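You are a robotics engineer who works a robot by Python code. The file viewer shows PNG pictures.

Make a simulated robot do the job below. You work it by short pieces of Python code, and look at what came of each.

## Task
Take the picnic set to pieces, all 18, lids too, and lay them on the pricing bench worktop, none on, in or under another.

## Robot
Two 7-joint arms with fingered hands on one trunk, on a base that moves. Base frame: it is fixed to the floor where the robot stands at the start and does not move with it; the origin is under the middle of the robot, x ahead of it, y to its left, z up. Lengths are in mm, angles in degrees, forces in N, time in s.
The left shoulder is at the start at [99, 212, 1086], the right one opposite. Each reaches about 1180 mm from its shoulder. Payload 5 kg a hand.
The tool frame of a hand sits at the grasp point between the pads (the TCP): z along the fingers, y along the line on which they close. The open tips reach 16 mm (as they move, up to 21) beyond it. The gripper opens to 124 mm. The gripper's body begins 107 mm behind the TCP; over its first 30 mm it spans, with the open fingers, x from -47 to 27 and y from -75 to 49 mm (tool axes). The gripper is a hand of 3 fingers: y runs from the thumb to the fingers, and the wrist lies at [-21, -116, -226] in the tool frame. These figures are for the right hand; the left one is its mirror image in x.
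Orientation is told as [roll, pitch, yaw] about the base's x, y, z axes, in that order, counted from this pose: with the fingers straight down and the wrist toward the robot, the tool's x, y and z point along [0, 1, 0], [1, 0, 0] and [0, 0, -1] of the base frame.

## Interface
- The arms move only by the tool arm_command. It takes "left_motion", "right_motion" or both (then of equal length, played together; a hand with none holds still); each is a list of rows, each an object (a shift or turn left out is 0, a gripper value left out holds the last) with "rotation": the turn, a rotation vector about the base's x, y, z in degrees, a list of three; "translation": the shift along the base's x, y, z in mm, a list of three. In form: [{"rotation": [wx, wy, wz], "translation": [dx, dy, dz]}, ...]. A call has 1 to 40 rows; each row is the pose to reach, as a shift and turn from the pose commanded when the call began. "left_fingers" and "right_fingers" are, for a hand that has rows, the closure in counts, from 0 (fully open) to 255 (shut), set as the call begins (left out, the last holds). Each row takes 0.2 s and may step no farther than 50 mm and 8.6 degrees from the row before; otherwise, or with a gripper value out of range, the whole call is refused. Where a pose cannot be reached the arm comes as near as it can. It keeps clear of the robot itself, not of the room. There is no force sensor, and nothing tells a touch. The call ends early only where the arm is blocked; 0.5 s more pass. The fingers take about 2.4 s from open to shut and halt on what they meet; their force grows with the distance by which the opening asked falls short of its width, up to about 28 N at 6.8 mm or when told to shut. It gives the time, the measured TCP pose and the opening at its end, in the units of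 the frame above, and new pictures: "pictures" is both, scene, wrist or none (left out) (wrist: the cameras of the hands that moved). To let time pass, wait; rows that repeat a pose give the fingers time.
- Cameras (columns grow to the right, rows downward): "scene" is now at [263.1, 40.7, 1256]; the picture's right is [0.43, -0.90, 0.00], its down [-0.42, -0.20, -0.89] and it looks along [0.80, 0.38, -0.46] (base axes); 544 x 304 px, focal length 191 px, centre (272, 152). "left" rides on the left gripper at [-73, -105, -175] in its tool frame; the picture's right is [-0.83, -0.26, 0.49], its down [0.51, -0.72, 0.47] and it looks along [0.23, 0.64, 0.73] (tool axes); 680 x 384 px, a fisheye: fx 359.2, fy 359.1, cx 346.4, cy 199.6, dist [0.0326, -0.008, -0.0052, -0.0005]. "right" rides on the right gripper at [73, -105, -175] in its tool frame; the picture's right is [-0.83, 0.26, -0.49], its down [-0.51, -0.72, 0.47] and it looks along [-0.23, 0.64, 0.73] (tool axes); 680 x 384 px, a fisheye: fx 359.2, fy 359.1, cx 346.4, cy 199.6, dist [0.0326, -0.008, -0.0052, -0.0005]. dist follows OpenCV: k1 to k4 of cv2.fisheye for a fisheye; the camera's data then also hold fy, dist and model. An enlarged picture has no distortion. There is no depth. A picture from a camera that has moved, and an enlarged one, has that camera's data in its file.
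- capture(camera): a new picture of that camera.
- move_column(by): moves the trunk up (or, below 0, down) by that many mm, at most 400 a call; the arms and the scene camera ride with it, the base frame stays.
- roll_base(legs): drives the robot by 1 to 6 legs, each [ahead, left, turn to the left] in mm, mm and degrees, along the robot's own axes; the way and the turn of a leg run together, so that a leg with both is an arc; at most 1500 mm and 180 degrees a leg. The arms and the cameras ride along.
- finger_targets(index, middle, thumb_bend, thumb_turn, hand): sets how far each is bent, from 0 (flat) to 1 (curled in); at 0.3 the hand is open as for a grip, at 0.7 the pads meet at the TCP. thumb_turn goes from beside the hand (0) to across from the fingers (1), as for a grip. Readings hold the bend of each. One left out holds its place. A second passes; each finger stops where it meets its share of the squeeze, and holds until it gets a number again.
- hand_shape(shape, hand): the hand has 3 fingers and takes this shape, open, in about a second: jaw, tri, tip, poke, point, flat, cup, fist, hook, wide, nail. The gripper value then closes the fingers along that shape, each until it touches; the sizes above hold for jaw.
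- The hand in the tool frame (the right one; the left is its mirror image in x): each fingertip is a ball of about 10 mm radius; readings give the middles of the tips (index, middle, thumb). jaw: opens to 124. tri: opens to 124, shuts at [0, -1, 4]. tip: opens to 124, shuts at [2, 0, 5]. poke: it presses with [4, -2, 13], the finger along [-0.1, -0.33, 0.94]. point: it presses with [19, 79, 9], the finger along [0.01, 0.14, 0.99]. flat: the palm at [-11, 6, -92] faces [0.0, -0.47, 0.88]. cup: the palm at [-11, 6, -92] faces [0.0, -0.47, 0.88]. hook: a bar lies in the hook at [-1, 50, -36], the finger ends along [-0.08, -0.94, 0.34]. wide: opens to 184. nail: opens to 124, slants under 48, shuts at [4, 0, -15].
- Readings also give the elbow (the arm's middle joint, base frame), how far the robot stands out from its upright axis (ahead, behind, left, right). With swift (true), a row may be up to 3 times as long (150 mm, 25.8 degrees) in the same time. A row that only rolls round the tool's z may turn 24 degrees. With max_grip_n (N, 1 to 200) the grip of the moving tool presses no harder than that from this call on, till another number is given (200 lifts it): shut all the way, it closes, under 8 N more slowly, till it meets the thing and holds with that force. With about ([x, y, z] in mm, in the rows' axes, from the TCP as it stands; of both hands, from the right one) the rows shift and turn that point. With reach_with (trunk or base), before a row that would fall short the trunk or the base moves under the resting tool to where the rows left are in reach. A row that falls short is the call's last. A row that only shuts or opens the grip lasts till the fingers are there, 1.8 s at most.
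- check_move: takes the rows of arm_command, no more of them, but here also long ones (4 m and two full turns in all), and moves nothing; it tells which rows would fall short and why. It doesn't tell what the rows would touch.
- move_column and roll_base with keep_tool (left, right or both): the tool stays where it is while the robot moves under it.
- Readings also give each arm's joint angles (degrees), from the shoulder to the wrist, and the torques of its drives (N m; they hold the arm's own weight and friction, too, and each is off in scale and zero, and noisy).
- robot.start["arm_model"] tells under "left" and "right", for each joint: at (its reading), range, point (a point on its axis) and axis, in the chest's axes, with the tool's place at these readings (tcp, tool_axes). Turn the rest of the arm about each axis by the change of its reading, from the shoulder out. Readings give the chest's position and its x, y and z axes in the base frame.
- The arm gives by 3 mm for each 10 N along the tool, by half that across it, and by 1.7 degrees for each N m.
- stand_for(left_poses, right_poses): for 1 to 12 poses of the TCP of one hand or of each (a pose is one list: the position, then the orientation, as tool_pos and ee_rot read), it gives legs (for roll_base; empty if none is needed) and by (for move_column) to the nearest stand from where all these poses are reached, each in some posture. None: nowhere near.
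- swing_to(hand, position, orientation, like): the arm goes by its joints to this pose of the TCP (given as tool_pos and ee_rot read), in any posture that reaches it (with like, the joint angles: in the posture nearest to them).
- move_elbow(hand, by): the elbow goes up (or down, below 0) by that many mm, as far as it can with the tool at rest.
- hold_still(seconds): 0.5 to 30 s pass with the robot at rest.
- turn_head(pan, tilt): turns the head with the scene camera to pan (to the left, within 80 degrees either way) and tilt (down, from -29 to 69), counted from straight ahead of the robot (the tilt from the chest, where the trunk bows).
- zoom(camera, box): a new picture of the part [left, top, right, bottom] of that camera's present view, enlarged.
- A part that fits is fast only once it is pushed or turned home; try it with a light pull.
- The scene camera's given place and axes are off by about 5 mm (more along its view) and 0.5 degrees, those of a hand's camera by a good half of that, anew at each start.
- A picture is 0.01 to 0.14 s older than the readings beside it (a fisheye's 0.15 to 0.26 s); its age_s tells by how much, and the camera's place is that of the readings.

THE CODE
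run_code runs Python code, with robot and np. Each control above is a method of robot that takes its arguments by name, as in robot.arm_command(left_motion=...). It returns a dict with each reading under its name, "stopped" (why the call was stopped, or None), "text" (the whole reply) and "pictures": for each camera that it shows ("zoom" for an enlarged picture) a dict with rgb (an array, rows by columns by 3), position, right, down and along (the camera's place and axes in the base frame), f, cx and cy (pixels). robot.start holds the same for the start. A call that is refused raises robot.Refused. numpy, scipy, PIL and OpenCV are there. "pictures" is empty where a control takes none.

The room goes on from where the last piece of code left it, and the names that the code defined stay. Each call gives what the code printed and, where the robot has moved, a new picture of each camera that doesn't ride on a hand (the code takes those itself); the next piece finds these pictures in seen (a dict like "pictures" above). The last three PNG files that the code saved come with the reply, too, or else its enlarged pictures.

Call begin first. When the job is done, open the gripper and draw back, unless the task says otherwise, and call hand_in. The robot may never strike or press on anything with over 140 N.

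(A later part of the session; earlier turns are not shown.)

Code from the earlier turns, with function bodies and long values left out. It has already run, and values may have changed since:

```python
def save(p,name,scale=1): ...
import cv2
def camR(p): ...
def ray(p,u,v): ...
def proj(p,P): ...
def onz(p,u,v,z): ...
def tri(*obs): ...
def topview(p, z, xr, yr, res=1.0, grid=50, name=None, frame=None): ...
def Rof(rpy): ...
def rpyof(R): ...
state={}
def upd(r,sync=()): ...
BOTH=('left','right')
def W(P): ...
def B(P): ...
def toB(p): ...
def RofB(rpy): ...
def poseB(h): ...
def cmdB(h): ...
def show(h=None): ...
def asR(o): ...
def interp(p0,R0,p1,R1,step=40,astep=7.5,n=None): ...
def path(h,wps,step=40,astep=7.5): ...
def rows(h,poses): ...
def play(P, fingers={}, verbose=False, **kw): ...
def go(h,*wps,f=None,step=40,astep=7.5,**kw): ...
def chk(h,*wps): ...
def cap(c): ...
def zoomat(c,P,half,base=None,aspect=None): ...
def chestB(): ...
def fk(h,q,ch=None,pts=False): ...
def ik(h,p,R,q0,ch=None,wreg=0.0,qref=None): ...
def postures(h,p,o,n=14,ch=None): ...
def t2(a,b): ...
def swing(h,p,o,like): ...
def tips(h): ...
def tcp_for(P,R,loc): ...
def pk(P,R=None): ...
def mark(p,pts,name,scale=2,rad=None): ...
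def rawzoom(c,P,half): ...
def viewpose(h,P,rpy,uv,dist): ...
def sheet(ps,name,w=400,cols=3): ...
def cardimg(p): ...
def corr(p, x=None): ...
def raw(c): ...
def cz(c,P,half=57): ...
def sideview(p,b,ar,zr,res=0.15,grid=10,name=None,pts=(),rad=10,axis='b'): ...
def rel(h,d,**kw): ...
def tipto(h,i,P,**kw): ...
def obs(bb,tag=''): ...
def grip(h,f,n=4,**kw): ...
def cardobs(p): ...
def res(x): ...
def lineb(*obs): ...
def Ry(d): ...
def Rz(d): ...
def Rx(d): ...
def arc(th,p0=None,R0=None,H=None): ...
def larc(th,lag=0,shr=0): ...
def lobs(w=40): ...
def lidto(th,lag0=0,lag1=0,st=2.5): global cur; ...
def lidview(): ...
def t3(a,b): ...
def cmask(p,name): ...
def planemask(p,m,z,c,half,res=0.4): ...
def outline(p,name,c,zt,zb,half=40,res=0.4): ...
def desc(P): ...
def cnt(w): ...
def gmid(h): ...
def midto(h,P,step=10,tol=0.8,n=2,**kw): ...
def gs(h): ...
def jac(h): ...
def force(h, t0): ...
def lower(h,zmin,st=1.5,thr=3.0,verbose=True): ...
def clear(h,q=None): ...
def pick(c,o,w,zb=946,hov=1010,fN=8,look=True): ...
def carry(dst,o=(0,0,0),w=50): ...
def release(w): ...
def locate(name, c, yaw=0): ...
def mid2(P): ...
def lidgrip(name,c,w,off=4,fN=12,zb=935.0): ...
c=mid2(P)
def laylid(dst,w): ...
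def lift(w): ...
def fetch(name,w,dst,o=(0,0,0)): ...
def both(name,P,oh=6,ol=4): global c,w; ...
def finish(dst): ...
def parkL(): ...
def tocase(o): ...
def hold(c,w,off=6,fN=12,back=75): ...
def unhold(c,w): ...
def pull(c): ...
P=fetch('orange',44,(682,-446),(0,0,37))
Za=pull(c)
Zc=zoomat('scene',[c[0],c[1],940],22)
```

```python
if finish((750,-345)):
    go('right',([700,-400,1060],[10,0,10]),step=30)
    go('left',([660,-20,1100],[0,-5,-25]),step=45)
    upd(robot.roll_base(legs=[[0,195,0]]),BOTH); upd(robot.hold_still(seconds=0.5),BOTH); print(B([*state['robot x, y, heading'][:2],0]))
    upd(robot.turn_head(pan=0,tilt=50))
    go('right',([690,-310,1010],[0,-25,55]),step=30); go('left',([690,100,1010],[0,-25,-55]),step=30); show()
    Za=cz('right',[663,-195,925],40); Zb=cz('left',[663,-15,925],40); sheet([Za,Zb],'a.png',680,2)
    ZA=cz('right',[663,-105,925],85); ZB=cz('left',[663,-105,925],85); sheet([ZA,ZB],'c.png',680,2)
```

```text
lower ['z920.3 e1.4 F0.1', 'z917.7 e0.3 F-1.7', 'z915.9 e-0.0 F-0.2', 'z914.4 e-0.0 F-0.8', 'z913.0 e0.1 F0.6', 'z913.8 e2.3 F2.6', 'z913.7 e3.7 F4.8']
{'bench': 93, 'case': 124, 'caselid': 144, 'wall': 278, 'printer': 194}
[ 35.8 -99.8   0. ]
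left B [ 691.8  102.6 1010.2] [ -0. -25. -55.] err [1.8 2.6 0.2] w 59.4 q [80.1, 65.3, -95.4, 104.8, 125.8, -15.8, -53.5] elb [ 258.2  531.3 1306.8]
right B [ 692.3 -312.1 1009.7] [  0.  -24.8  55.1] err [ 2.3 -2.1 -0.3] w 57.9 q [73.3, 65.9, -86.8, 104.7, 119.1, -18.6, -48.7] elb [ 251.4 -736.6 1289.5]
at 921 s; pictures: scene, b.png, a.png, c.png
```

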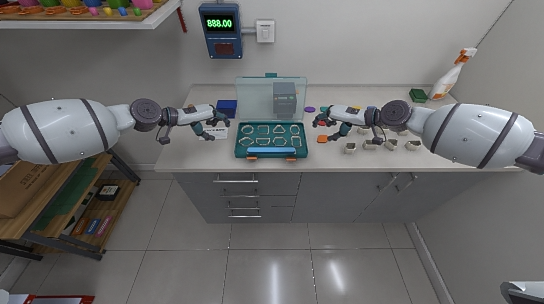

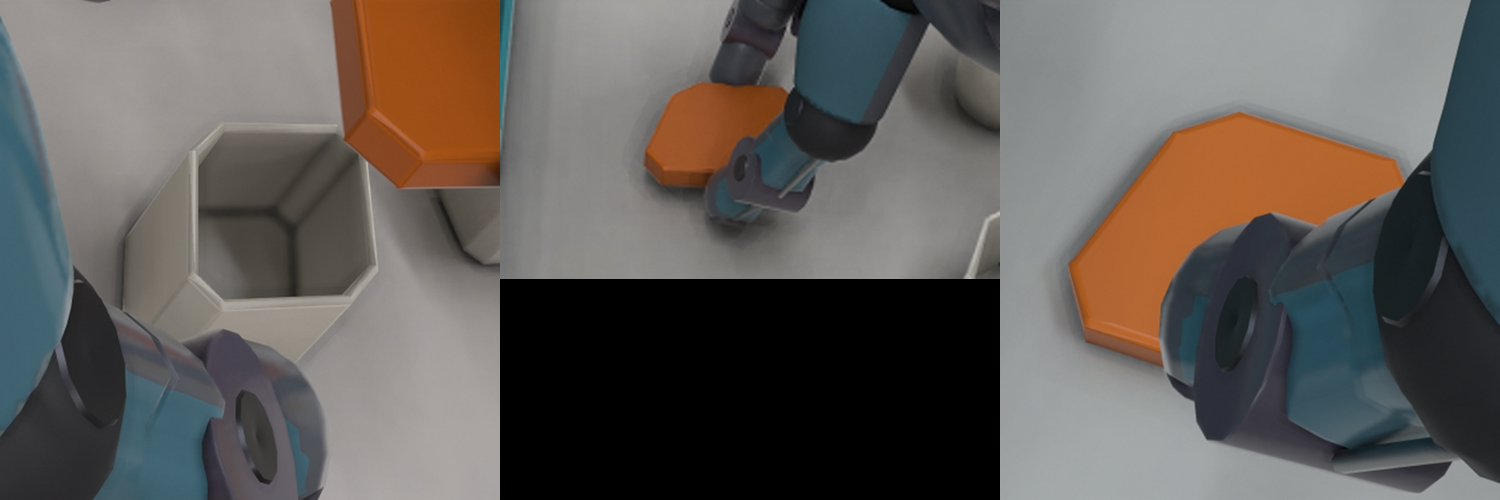

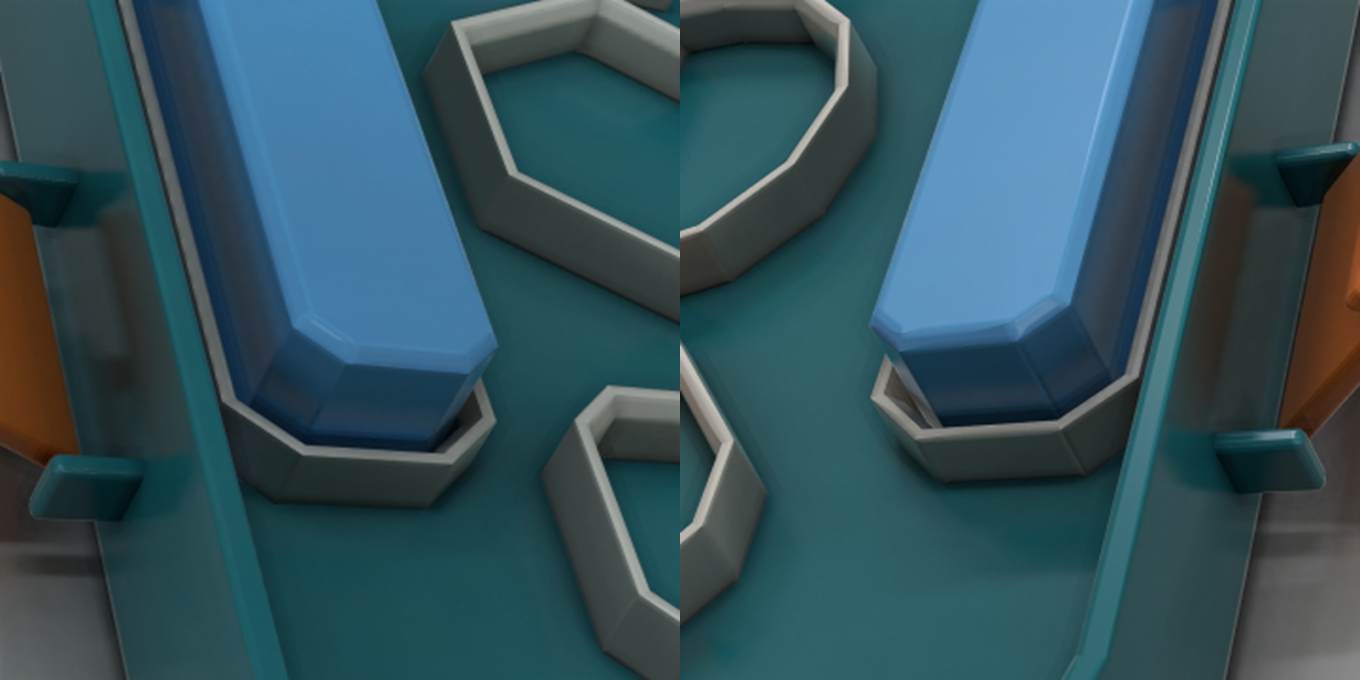

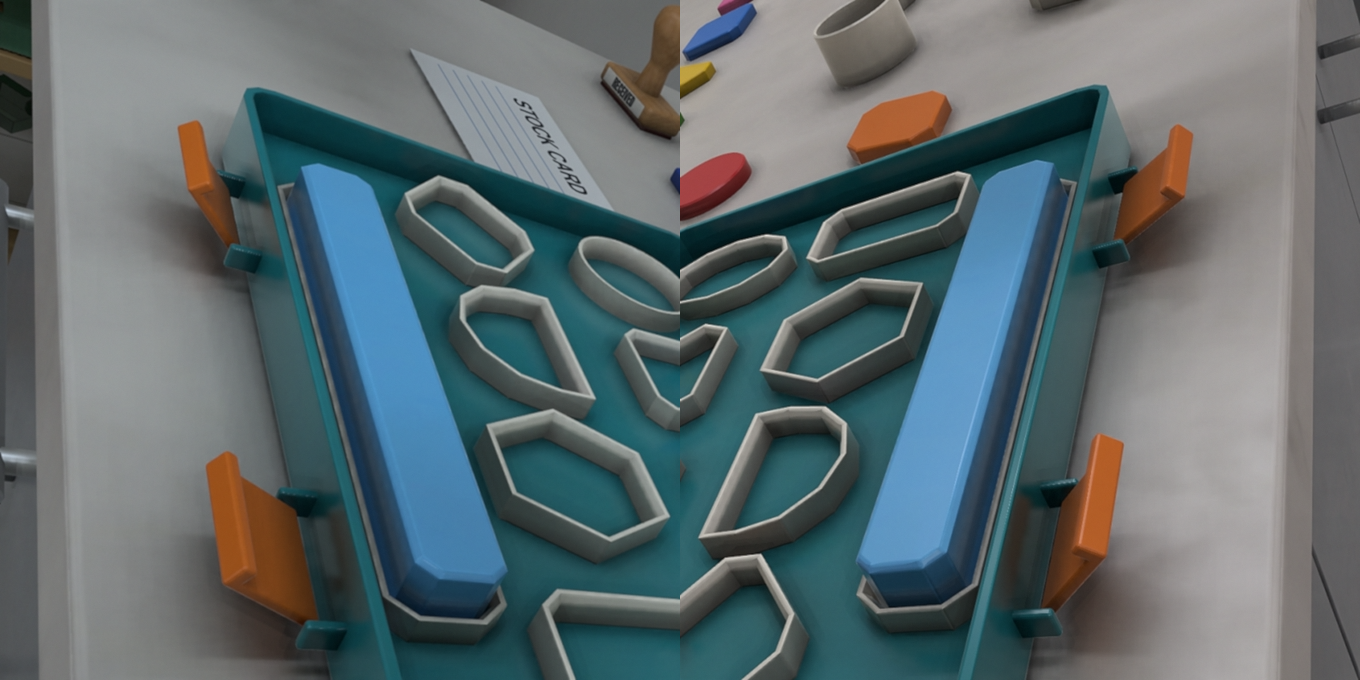

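```python
for zt in (928,930,932):
    for p in (ZA,ZB):
        m=cmask(p,'long'); a,X,Y=planemask(p,m,zt,(664,-104),(25,125)); 
        k=cv2.morphologyEx(a.astype(np.uint8),cv2.MORPH_OPEN,np.ones((7,7),np.uint8))>0
        print(zt,p['cam'],desc(np.c_[X[k],Y[k]]))
def t3(a,b): return tri((ZA,a[0],a[1]),(ZB,b[0]-680,b[1]))
print('pink ring back-right top',t3((592,399),(760,412)),'bottom?')
print('pink ring back-left top',t3((545,295),(702,538)))
print('green ring back-right top',t3((668,516),(798,312)),'back-left',t3((635,455),(762,370)))
print('block top FR',t3((413,560),(1052,166)),'FL',t3((302,172),(946+0,553)))
sheet([sideview(Za,-205,(630,700),(895,945),0.1,5),sideview(Zb,-4,(630,700),(895,945),0.1,5)],'a.png',700,2)
sheet([topview(ZA,921,(630,850),(-270,60),0.45,20),topview(ZB,921,(630,850),(-270,60),0.45,20)],'b.png',733,2)
```

```text
928 right a 644.6..677.4 b -215.0..-2.2  mid (661.0,-108.6) size 32.8 x 212.8 cen (661.0,-109.9)
928 left a 645.4..678.2 b -217.8..0.2  mid (661.8,-108.8) size 32.8 x 218.0 cen (662.0,-107.7)
930 right a 643.4..676.2 b -217.0..-6.2  mid (659.8,-111.6) size 32.8 x 210.8 cen (659.7,-112.8)
930 left a 644.2..677.0 b -213.4..2.2  mid (660.6,-105.6) size 32.8 x 215.6 cen (660.7,-104.7)
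932 right a 642.2..674.6 b -218.6..-10.6  mid (658.4,-114.6) size 32.4 x 208.0 cen (658.5,-115.9)
932 left a 643.0..675.4 b -209.4..4.2  mid (659.2,-102.6) size 32.4 x 213.6 cen (659.4,-101.6)
pink ring back-right top (array([ 737. , -102.6,  923.3]), [0.8, 0.8]) bottom?
pink ring back-left top (array([737.4, -40. , 923.2]), [0.7, 0.7])
green ring back-right top (array([ 741.3, -163.4,  925.1]), [1.0, 1.0]) back-left (array([ 744.8, -129.6,  923. ]), [1.1, 1.1])
block top FR (array([ 651. , -200.8,  931.7]), [0.1, 0.1]) FL (array([652.4, -14.3, 929.2]), [0.7, 0.7])
at 921 s; pictures: a.png, b.png
```

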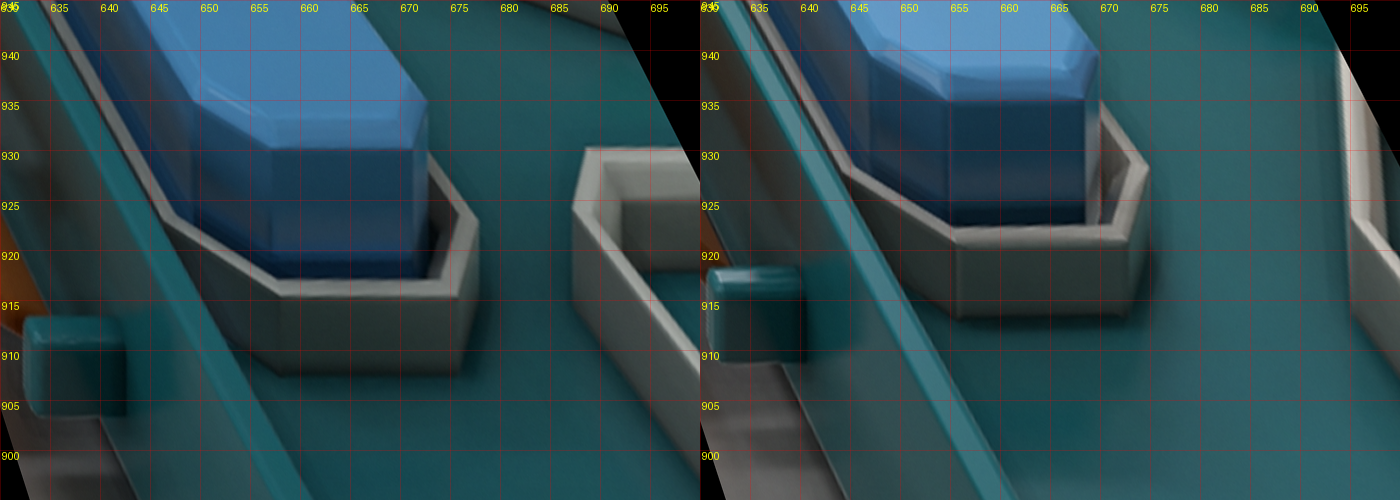

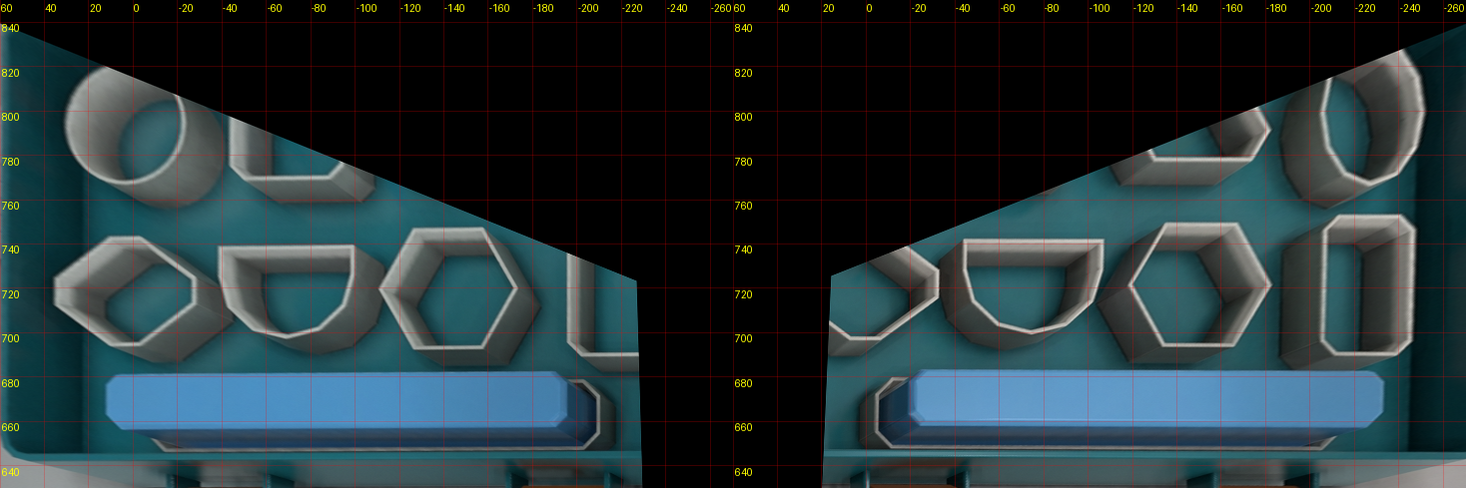

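```python
RR=Rof([0,-25,90]); RLf=Rof([0,-25,-90])
go('right',([665,-290,1020],RR),step=30); go('left',([665,80,1020],RLf),step=30)
for h in BOTH:
    upd(robot.hand_shape(shape='tri',hand=h)); grip(h,cnt(50),5)
show()
def thumbs(PR,PL,step=6):
    P={}
    for h,T_ in (('right',PR),('left',PL)):
        p,R=cmdB(h); P[h]=interp(p,R,p+np.asarray(T_,float)-tips(h)[2],R,step)
    n=max(len(v) for v in P.values())
    for h in P:
        p,R=cmdB(h); P[h]=interp(p,R,P[h][-1][0],R,n=n)
    return play(P)
thumbs([663,-224,965],[663,12,965],15); gs('right'); gs('left'); print(clear('left'),clear('right'))
Za=cz('right',[663,-210,935],60); Zb=cz('left',[663,-3,935],60); Zc=zoomat('scene',[663,-105,950],50)
sheet([Za,Zb],'a.png',600,2); save(Zc,'b.png',2)
```

```text
left B [ 666.8   80.3 1020.7] [ -0.1 -25.2 -90.1] err [1.8 0.3 0.7] w 49.4 q [73.6, 56.7, -81.6, 90.0, 141.0, -55.4, -84.2] elb [ 308.9  490.9 1269. ]
right B [ 667.  -290.7 1019.6] [ -0. -25.  90.] err [ 2.  -0.7 -0.4] w 49.6 q [68.0, 56.6, -73.6, 90.0, 136.4, -57.7, -81.6] elb [ 301.4 -696.9 1245.3]
right mid [ 661.2 -190.3  979.3] tips [[648.9, -158.5, 993.6], [673.7, -158.3, 994.2], [661.1, -222.1, 964.7]] w 49.6 err [ 0.2  1.2 -0.7] tq [48.29, 10.25, 14.53, 4.13, 1.1, 0.53, 0.44]
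left mid [662.5 -20.5 978.5] tips [[650.4, -52.4, 992.6], [674.2, -52.0, 992.2], [662.8, 11.2, 964.6]] w 49.5 err [ 1.5 -0.5  0.3] tq [34.34, 9.01, 17.23, 3.41, 1.2, 0.14, -0.11]
{'bench': 146, 'case': 98, 'caselid': 133, 'wall': 1168, 'printer': 241} {'bench': 148, 'case': 100, 'caselid': 135, 'wall': 428, 'printer': 200}
at 935 s; pictures: scene, a.png, b.png
```

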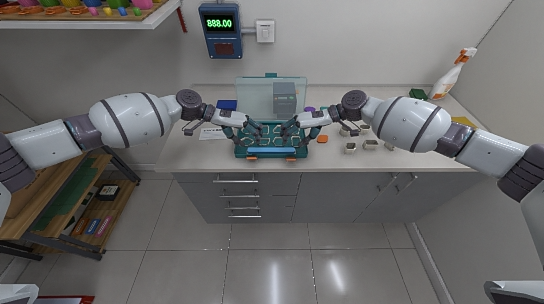

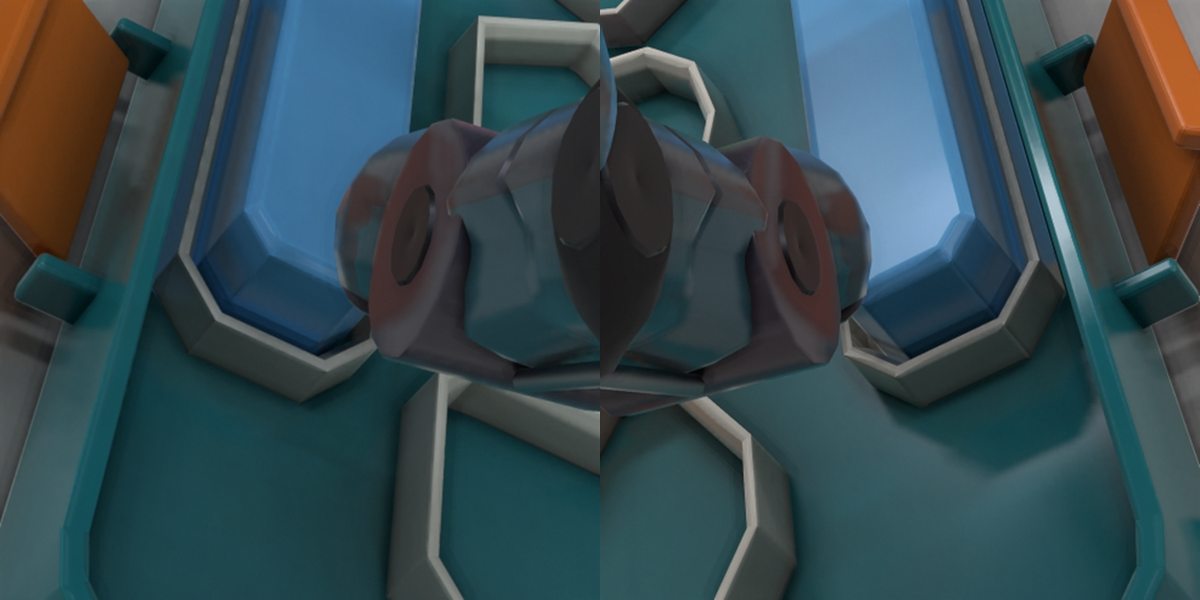

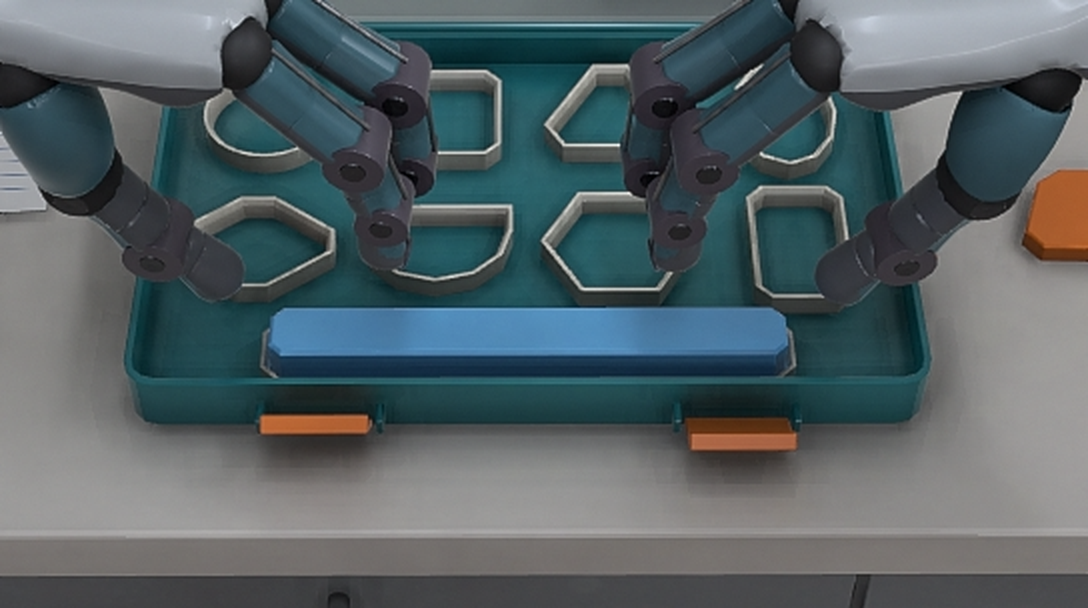

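```python
thumbs([663,-222,942],[663,9,942],6); thumbs([663,-221,930.5],[663,8,930.5],3)
print(tips('right')[2],tips('left')[2])
tR=np.array(state['right_joint torques']); tL=np.array(state['left_joint torques'])
def both_rel(dR,dL,step=3):
    P={}; n=max(1,int(np.ceil(max(np.linalg.norm(dR),np.linalg.norm(dL))/step)))
    for h,d in (('right',dR),('left',dL)):
        p,R=cmdB(h); P[h]=interp(p,R,p+np.asarray(d,float),R,n=n)
    return play(P)
def st2(): print('R',tips('right')[2],force('right',tR),'L',tips('left')[2],force('left',tL))
for i in range(7):
    both_rel([0,1.5,0],[0,-1.5,0]); st2()
    if -force('right',tR)[1]+force('left',tL)[1]>8: break
Zc=zoomat('scene',[663,-105,935],50); save(Zc,'b.png',2)
```

```text
[ 660.6 -220.6  930.1] [663.1   8.5 930.2]
R [ 661.8 -219.7  927.9] [-0.6  0.9 -0.3] L [662.6   7.5 929.4] [-0.2 -1.1 -0.7]
R [ 661.1 -217.8  928.8] [-0.4  1.  -0.5] L [662.3   5.8 929.9] [ 0.1 -0.1  1. ]
R [ 661.  -217.4  930. ] [-0.2  1.2 -0.9] L [662.    5.5 930. ] [-0.3 -1.  -0.1]
R [ 661.8 -214.5  928.3] [-0.2  0.1 -1. ] L [662.9   2.9 930.3] [-0.5  0.  -0.2]
R [ 661.1 -214.4  929.1] [-0.1  0.2 -0.9] L [662.7   3.8 928.2] [-0.5  1.3  0.3]
R [ 662.3 -214.   929.8] [-0.4 -2.6  0.7] L [661.6   3.9 929.4] [-0.4  3.2  0.7]
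R [ 662.1 -215.2  929.9] [-0.5 -5.7  1.4] L [662.7   3.6 930.2] [-0.   5.4  2.1]
at 942 s; pictures: scene, b.png
```

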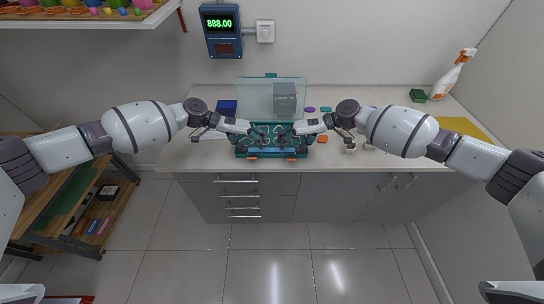

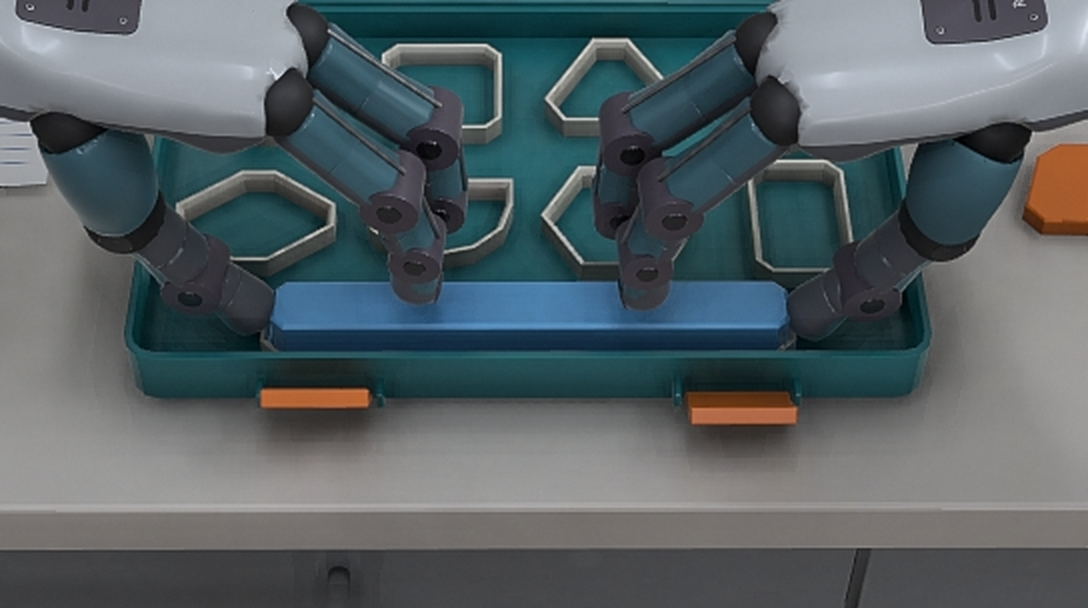

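```python
both_rel([0,0.4,0],[0,-0.4,0])
both_rel([0,0,8],[0,0,8],2); st2()
both_rel([0,0,14],[0,0,14],2); st2()
Za=cz('right',[663,-190,935],60); Zb=cz('left',[663,-20,935],60); Zc=zoomat('scene',[663,-105,935],50)
sheet([Za,Zb],'a.png',600,2); save(Zc,'b.png',2)
```

```text
R [ 663.1 -214.6  936.7] [-0.5 -9.9 -0.4] L [662.6   2.  936.8] [-0.1  8.  -0.7]
R [ 663.  -214.1  951.4] [ -0.8 -11.3   0.1] L [662.4   2.8 952. ] [-0.1  7.5 -1.8]
at 946 s; pictures: scene, a.png, b.png
```

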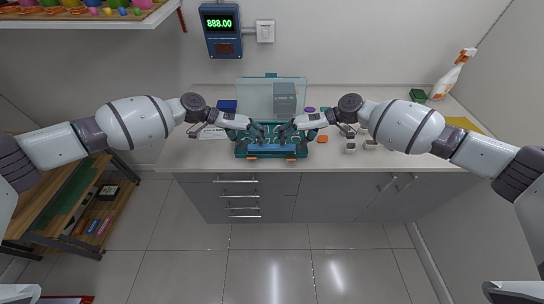

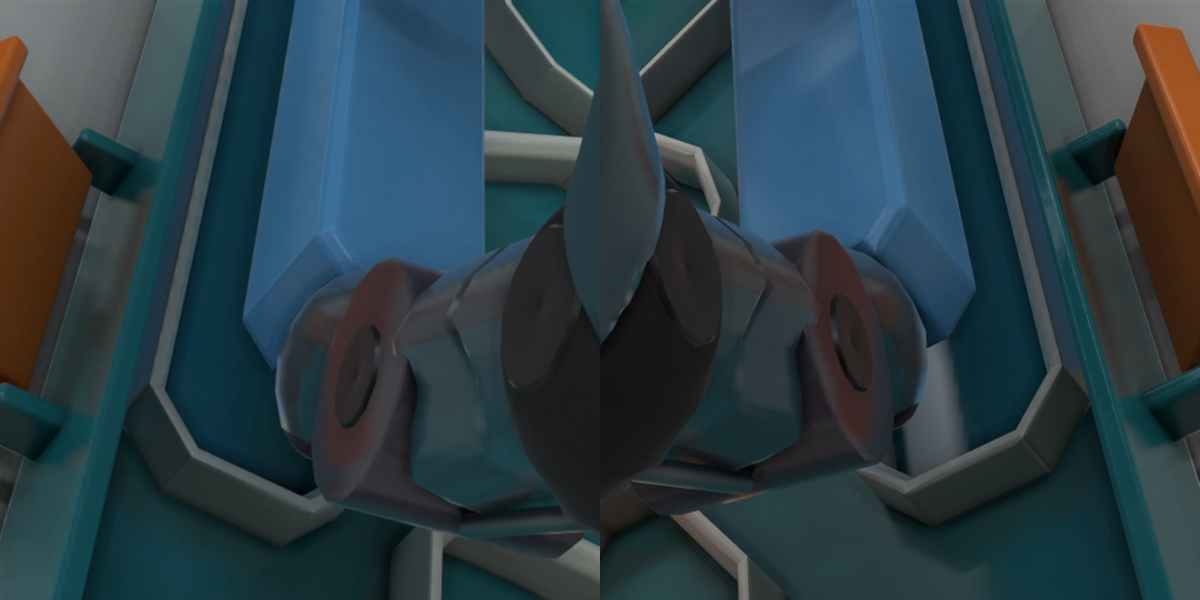

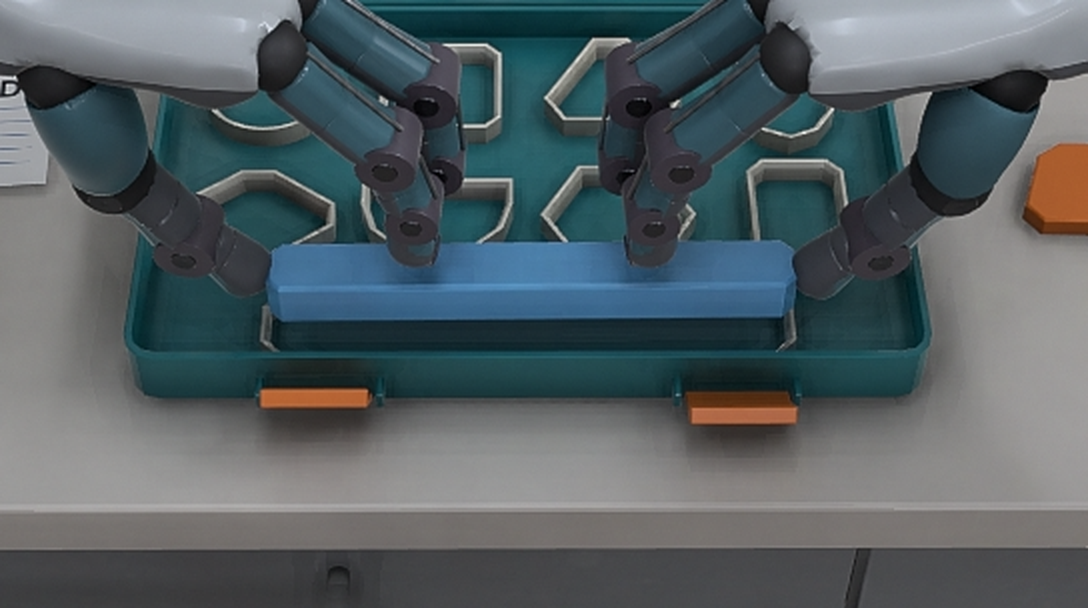

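```python
both_rel([55,0,0],[55,0,0],5); st2()
both_rel([0,0,-8],[0,0,-8],2); st2()
tR=np.array(state['right_joint torques']); tL=np.array(state['left_joint torques'])
for i in range(5):
    both_rel([0,0,-1.3],[0,0,-1.3],2); st2()
    if force('right',tR)[2]+force('left',tL)[2]>3.5: break
Zc=zoomat('scene',[718,-105,935],50); save(Zc,'b.png',2)
```

```text
R [ 717.2 -216.7  951.2] [ -0.9 -10.4  -2.1] L [720.4   2.4 950.2] [-0.3  7.1 -3.1]
R [ 718.4 -214.5  942. ] [ -0.9 -10.2  -2.2] L [719.   -0.3 942.4] [-0.4  7.3 -2.2]
R [ 717.2 -214.4  942.4] [ 0.6  0.5 -0.6] L [721.2   2.6 941.3] [ 0.3 -1.  -0.5]
R [ 718.9 -214.3  942.6] [-0.1  0.1  0.3] L [718.9   2.5 940.7] [-0.2 -0.1 -0.4]
R [ 717.2 -216.3  939. ] [-0.1  1.   0.5] L [717.4   2.8 939.3] [ 0.3 -0.8  0.3]
R [ 717.5 -214.4  938.4] [-0.1 -0.4  2. ] L [719.3   2.4 939.4] [ 0.1 -0.2  1.4]
R [ 717.  -212.5  937.8] [ 0.6 -1.1  2.1] L [718.9   2.1 940.5] [0.4 0.4 2.5]
at 953 s; pictures: scene, b.png
```

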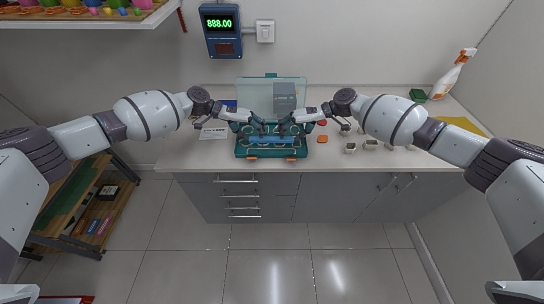

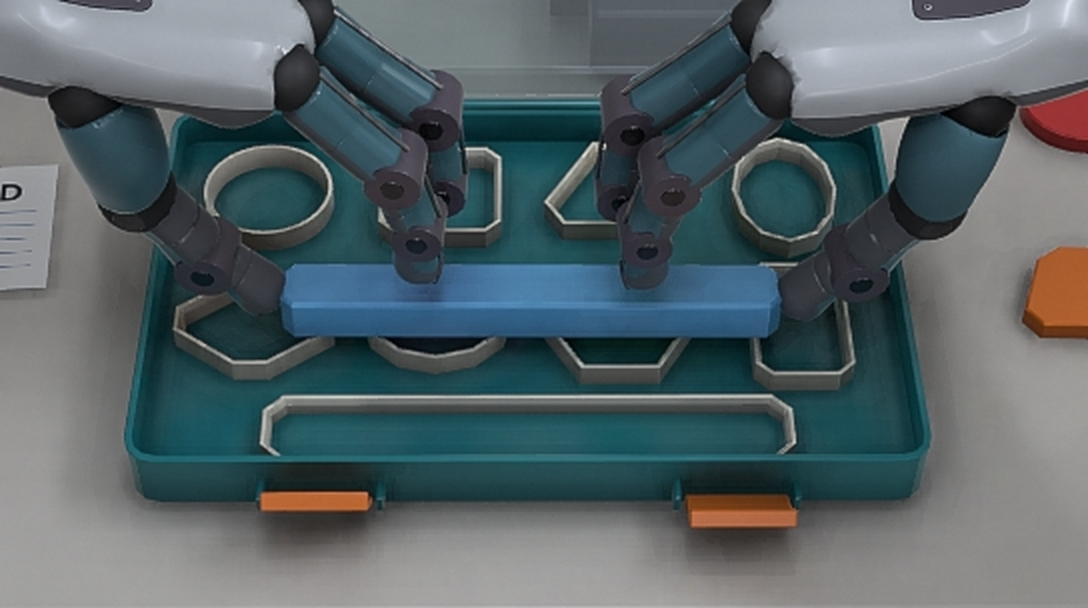

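```python
both_rel([0,-9,2],[0,9,2],2); both_rel([0,-10,45],[0,10,45],10)
go('right',([690,-320,1030],[0,-10,55]),step=30)
go('left',([700,0,1040],[0,0,-20]),step=30)
ZA=cz('right',[718,-105,935],110); ZB=cz('left',[718,-105,935],140)
for p in (ZA,ZB): print(desc(outline(p,'long',(718,-105),941,924,(30,125))))
sheet([ZA,ZB],'a.png',600,2)
```

```text
a 704.0..730.0 b -205.6..-7.2  mid (717.0,-106.4) size 26.0 x 198.4 cen (717.0,-106.7)
a 705.6..732.0 b -204.4..-6.8  mid (718.8,-105.6) size 26.4 x 197.6 cen (718.5,-105.6)
at 961 s; pictures: scene, a.png
```

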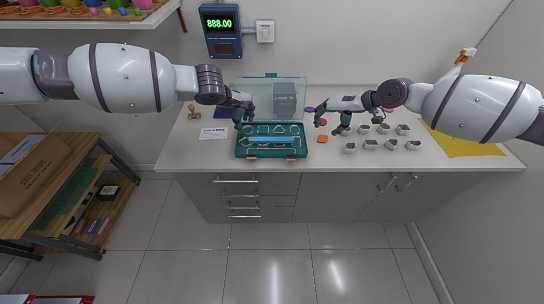

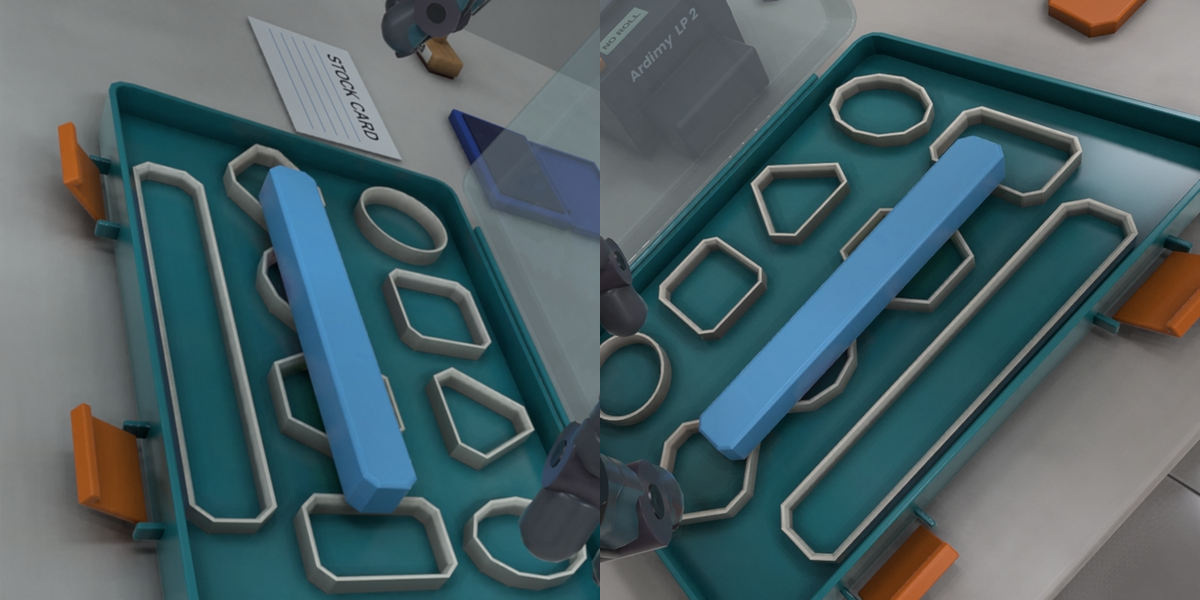

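```python
go('left',([718,-106,1000],[0,0,0]),f=cnt(40),step=30)
midto('left',[718,-106,958],step=12); midto('left',[718,-106,939],step=4); gs('left')
grip('left',255,3,max_grip_n=10); gs('left')
rel('left',[0,0,20],step=3); gs('left')
Za=cz('right',[718,-105,945],90)
if 16<state['left_width']<28:
    rel('left',[0,0,25],step=8)
    p,_=cmdB('left'); go('left',([675,220,p[2]],None),step=25)
    midto('left',[675,220,925],step=10,n=1); lower('left',911,1.5); gs('left'); print(clear('left'))
    Zb=zoomat('scene',gmid('left'),45); sheet([Za,Zb],'a.png',600,2)
```

```text
left mid [ 718.  -105.9  940.1] tips [[747.0, -117.9, 939.3], [748.2, -93.6, 939.3], [688.5, -106.0, 940.8]] w 40.5 err [1.3 0.6 0.8] tq [38.83, 1.89, 17.11, -0.23, -1.38, 0.01, -0.1]
left mid [ 717.5 -105.6  939.9] tips [[736.0, -117.9, 939.4], [737.3, -93.9, 939.0], [698.3, -105.2, 940.6]] w 20.8 err [1.3 0.4 0.7] tq [38.98, 2.57, 17.18, -0.2, -1.49, -0.09, -0.1]
left mid [ 716.2 -105.1  958.7] tips [[734.8, -117.9, 958.0], [735.6, -92.3, 958.4], [697.1, -105.2, 959.2]] w 20.1 err [ 0.1  0.5 -0.7] tq [39.99, 2.14, 17.9, 0.22, -1.52, -0.05, -0.14]
lower ['z923.4 e-0.4 F1.2', 'z922.6 e0.3 F0.6', 'z920.4 e-0.4 F1.1', 'z918.7 e-0.6 F0.7', 'z918.1 e0.3 F0.6', 'z917.6 e1.4 F1.7', 'z915.8 e1.1 F6.3']
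left mid [675.2 222.4 915.8] tips [[695.1, 209.6, 915.4], [695.7, 234.8, 915.3], [655.0, 222.6, 916.3]] w 19.9 err [1.9 0.6 1. ] tq [26.52, 2.42, 14.48, -0.24, -0.82, 0.38, -0.12]
{'bench': 111, 'case': 155, 'caselid': 214, 'wall': 1195, 'printer': 352}
at 979 s; pictures: scene, a.png
```

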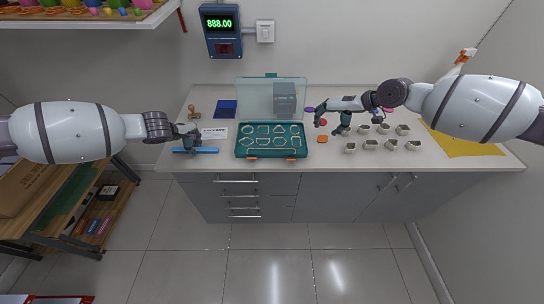

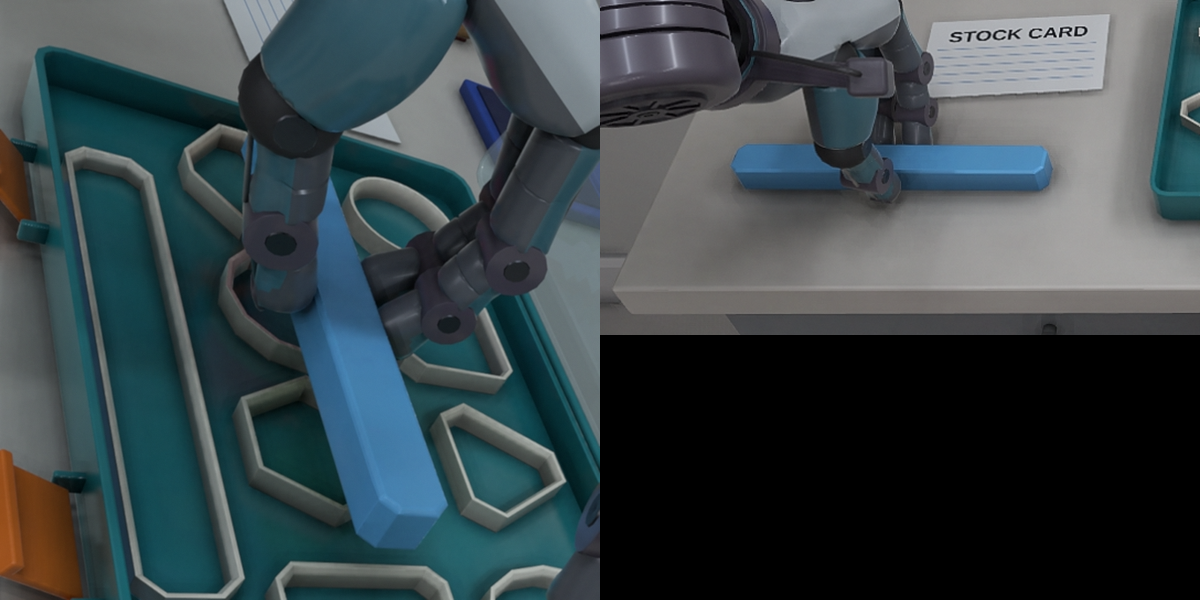

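```python
rel('left',[0,0,1],step=2); grip('left',cnt(42),4); rel('left',[0,0,45],step=9)
go('left',([690,330,1030],[0,-5,-30]),step=30)
Zk=cz('left',[675,220,910],130)
go('left',([700,90,1060],[0,10,-20]),step=30)
Za=cz('left',[740,-105,912],135)
go('right',([740,-290,1060],[0,12,15]),step=30)
Zb=cz('right',[740,-105,912],150)
save(Zk,'a.png',1.3); save(Za,'b.png',1.6); save(Zb,'c.png',1.6)
```

```text
at 988 s; pictures: scene, a.png, b.png, c.png
```

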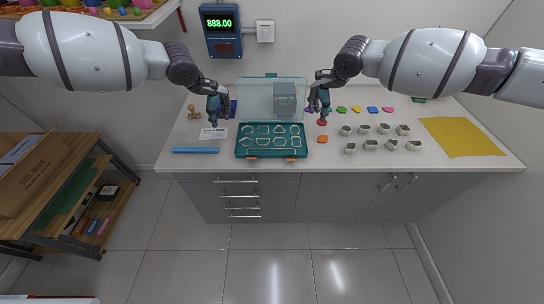

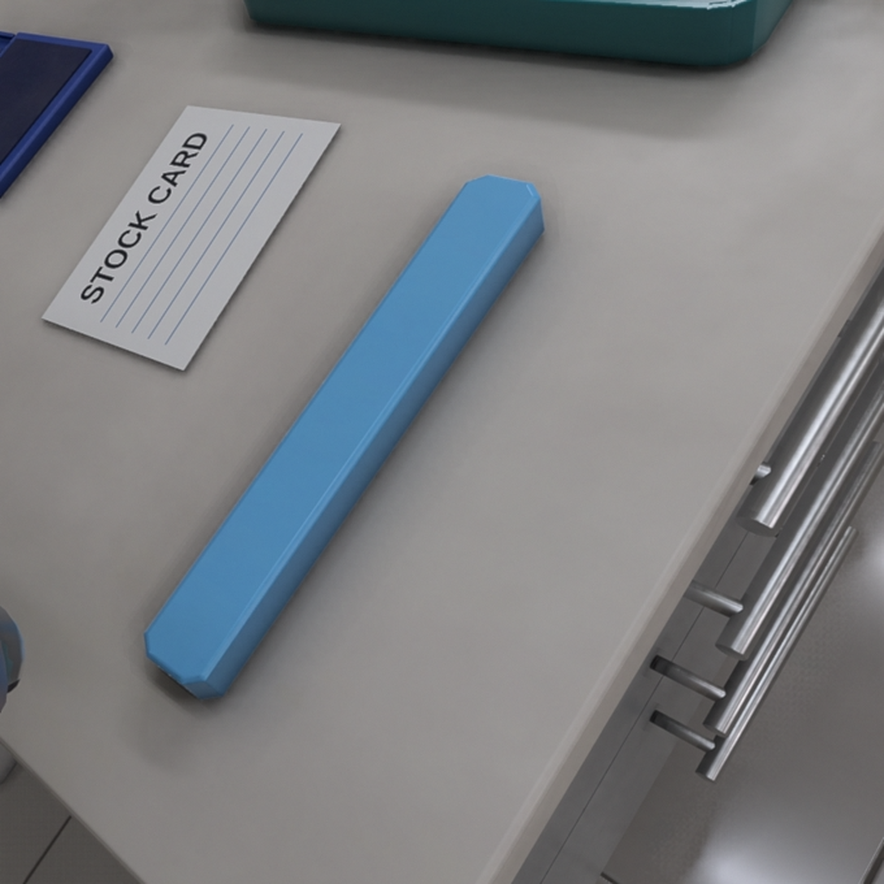

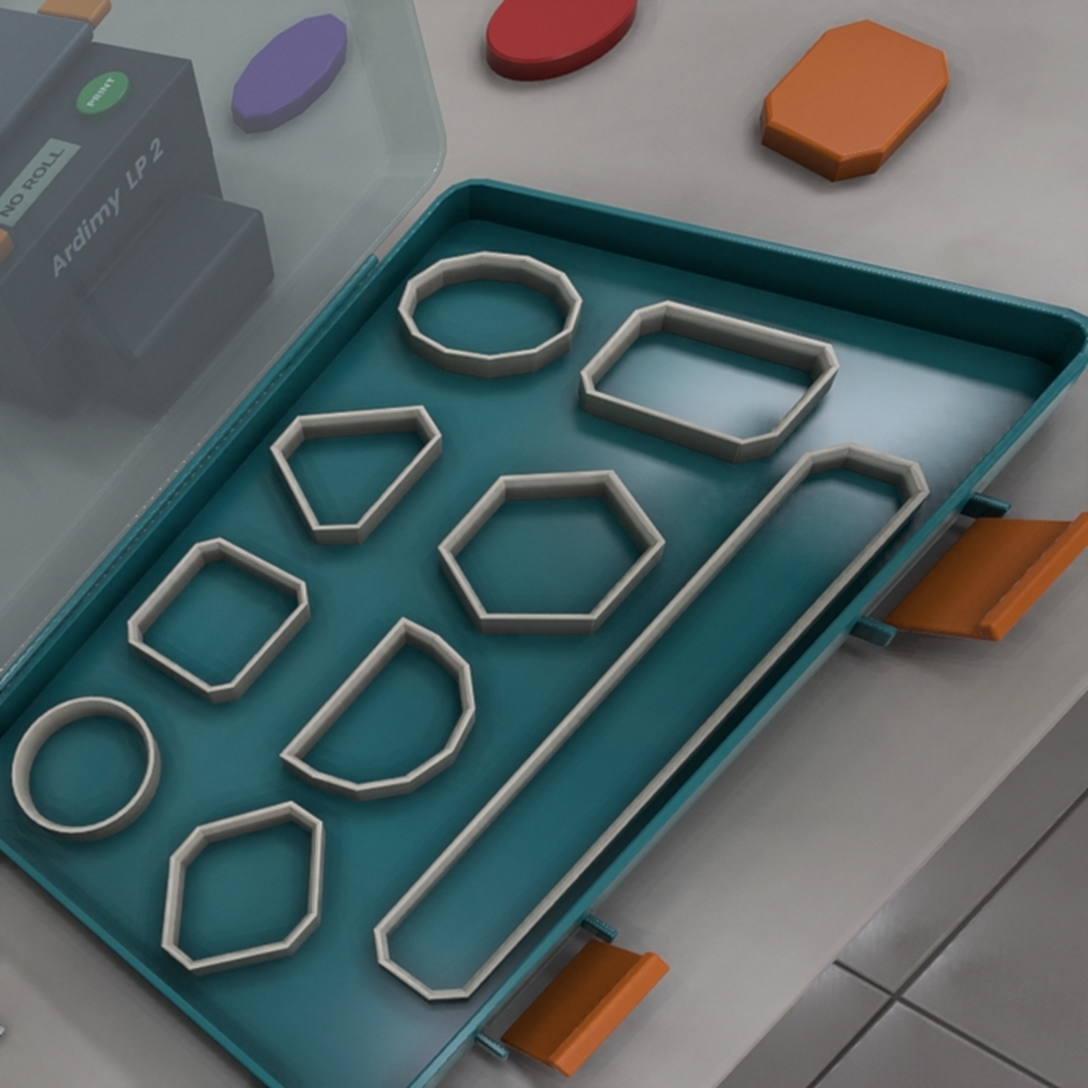

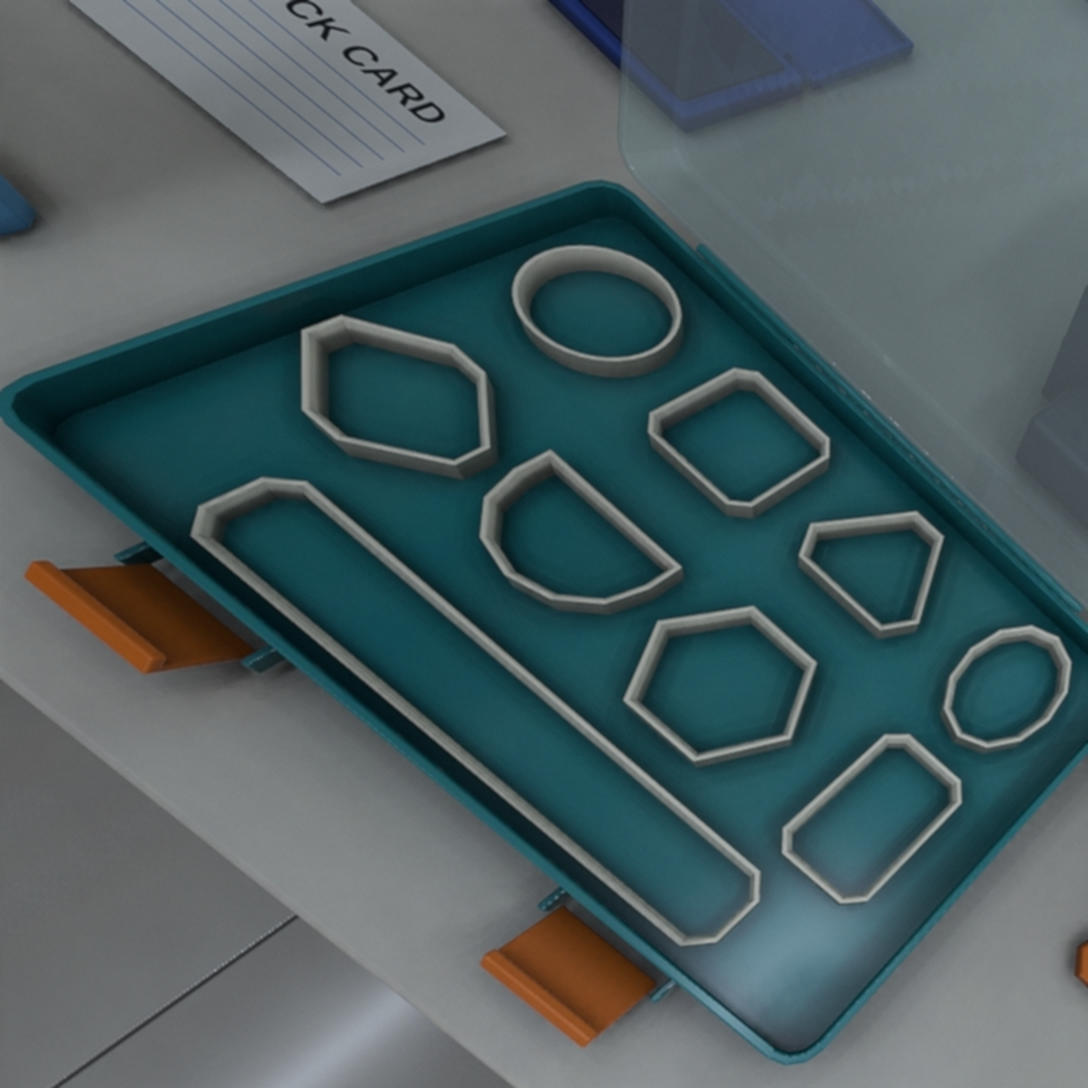

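```python
Pk=outline(Zk,'long',(675,222),918.5,902,(30,125)); print(desc(Pk)); ck=mid2(Pk)
go('right',([700,-290,1060],[0,-35,75]),step=30)
go('left',([ck[0],ck[1],1000],[0,0,0]),f=cnt(42),step=30)
midto('left',[ck[0],ck[1],938],step=12); midto('left',[ck[0],ck[1],917.5],step=4); gs('left')
grip('left',255,3,max_grip_n=14); gs('left')
rel('left',[0,0,20],step=3); gs('left')
if 16<state['left_width']<28:
    p,_=cmdB('left')
    wp=[([675,222,1080],None),([660,160,1130],[0,-20,-60]),([660,100,1150],[0,-55,-90])]
    r=chk('left',*wp)
    if 'every row' in r['text']:
        go('left',*wp,step=20,astep=5); gs('left')
        Za=cz('right',gmid('left'),105); save(Za,'a.png',1.5)
```

```text
a 662.2..689.0 b 123.0..320.6  mid (675.6,221.8) size 26.8 x 197.6 cen (675.6,221.8)
left mid [675.8 223.  917.8] tips [[705.6, 211.0, 916.9], [708.3, 235.2, 916.6], [644.6, 223.0, 918.8]] w 40.2 err [1.2 1.2 0.6] tq [29.47, 1.12, 15.72, -0.24, -0.9, 0.28, -0.16]
left mid [675.7 222.3 918.1] tips [[695.7, 209.5, 916.4], [695.1, 235.1, 918.0], [655.9, 222.3, 919.0]] w 20.6 err [1.2 1.2 0.5] tq [29.1, 1.09, 15.96, -0.44, -0.95, 0.41, -0.16]
left mid [677.2 222.2 938.5] tips [[697.2, 209.4, 936.8], [696.6, 235.0, 938.4], [657.5, 222.2, 939.4]] w 20.6 err [2.7 1.1 0.9] tq [29.55, 0.17, 16.85, -0.76, -0.9, 0.24, -0.19]
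every row is in reach
left fingertips at the last pose, as now bent (base frame): [[600.0, 261.0, 1163.0], [625.0, 269.0, 1163.0], [606.0, 288.0, 1132.0]]
left mid [ 661.6   98.6 1148.4] tips [[649.3, 86.2, 1163.9], [674.3, 87.3, 1164.2], [661.3, 110.5, 1132.7]] w 19.3 err [1.9 1.1 1.4] tq [30.66, 17.36, 17.83, 4.69, 1.71, -0.13, -0.03]
at 1006 s; pictures: scene, a.png
```

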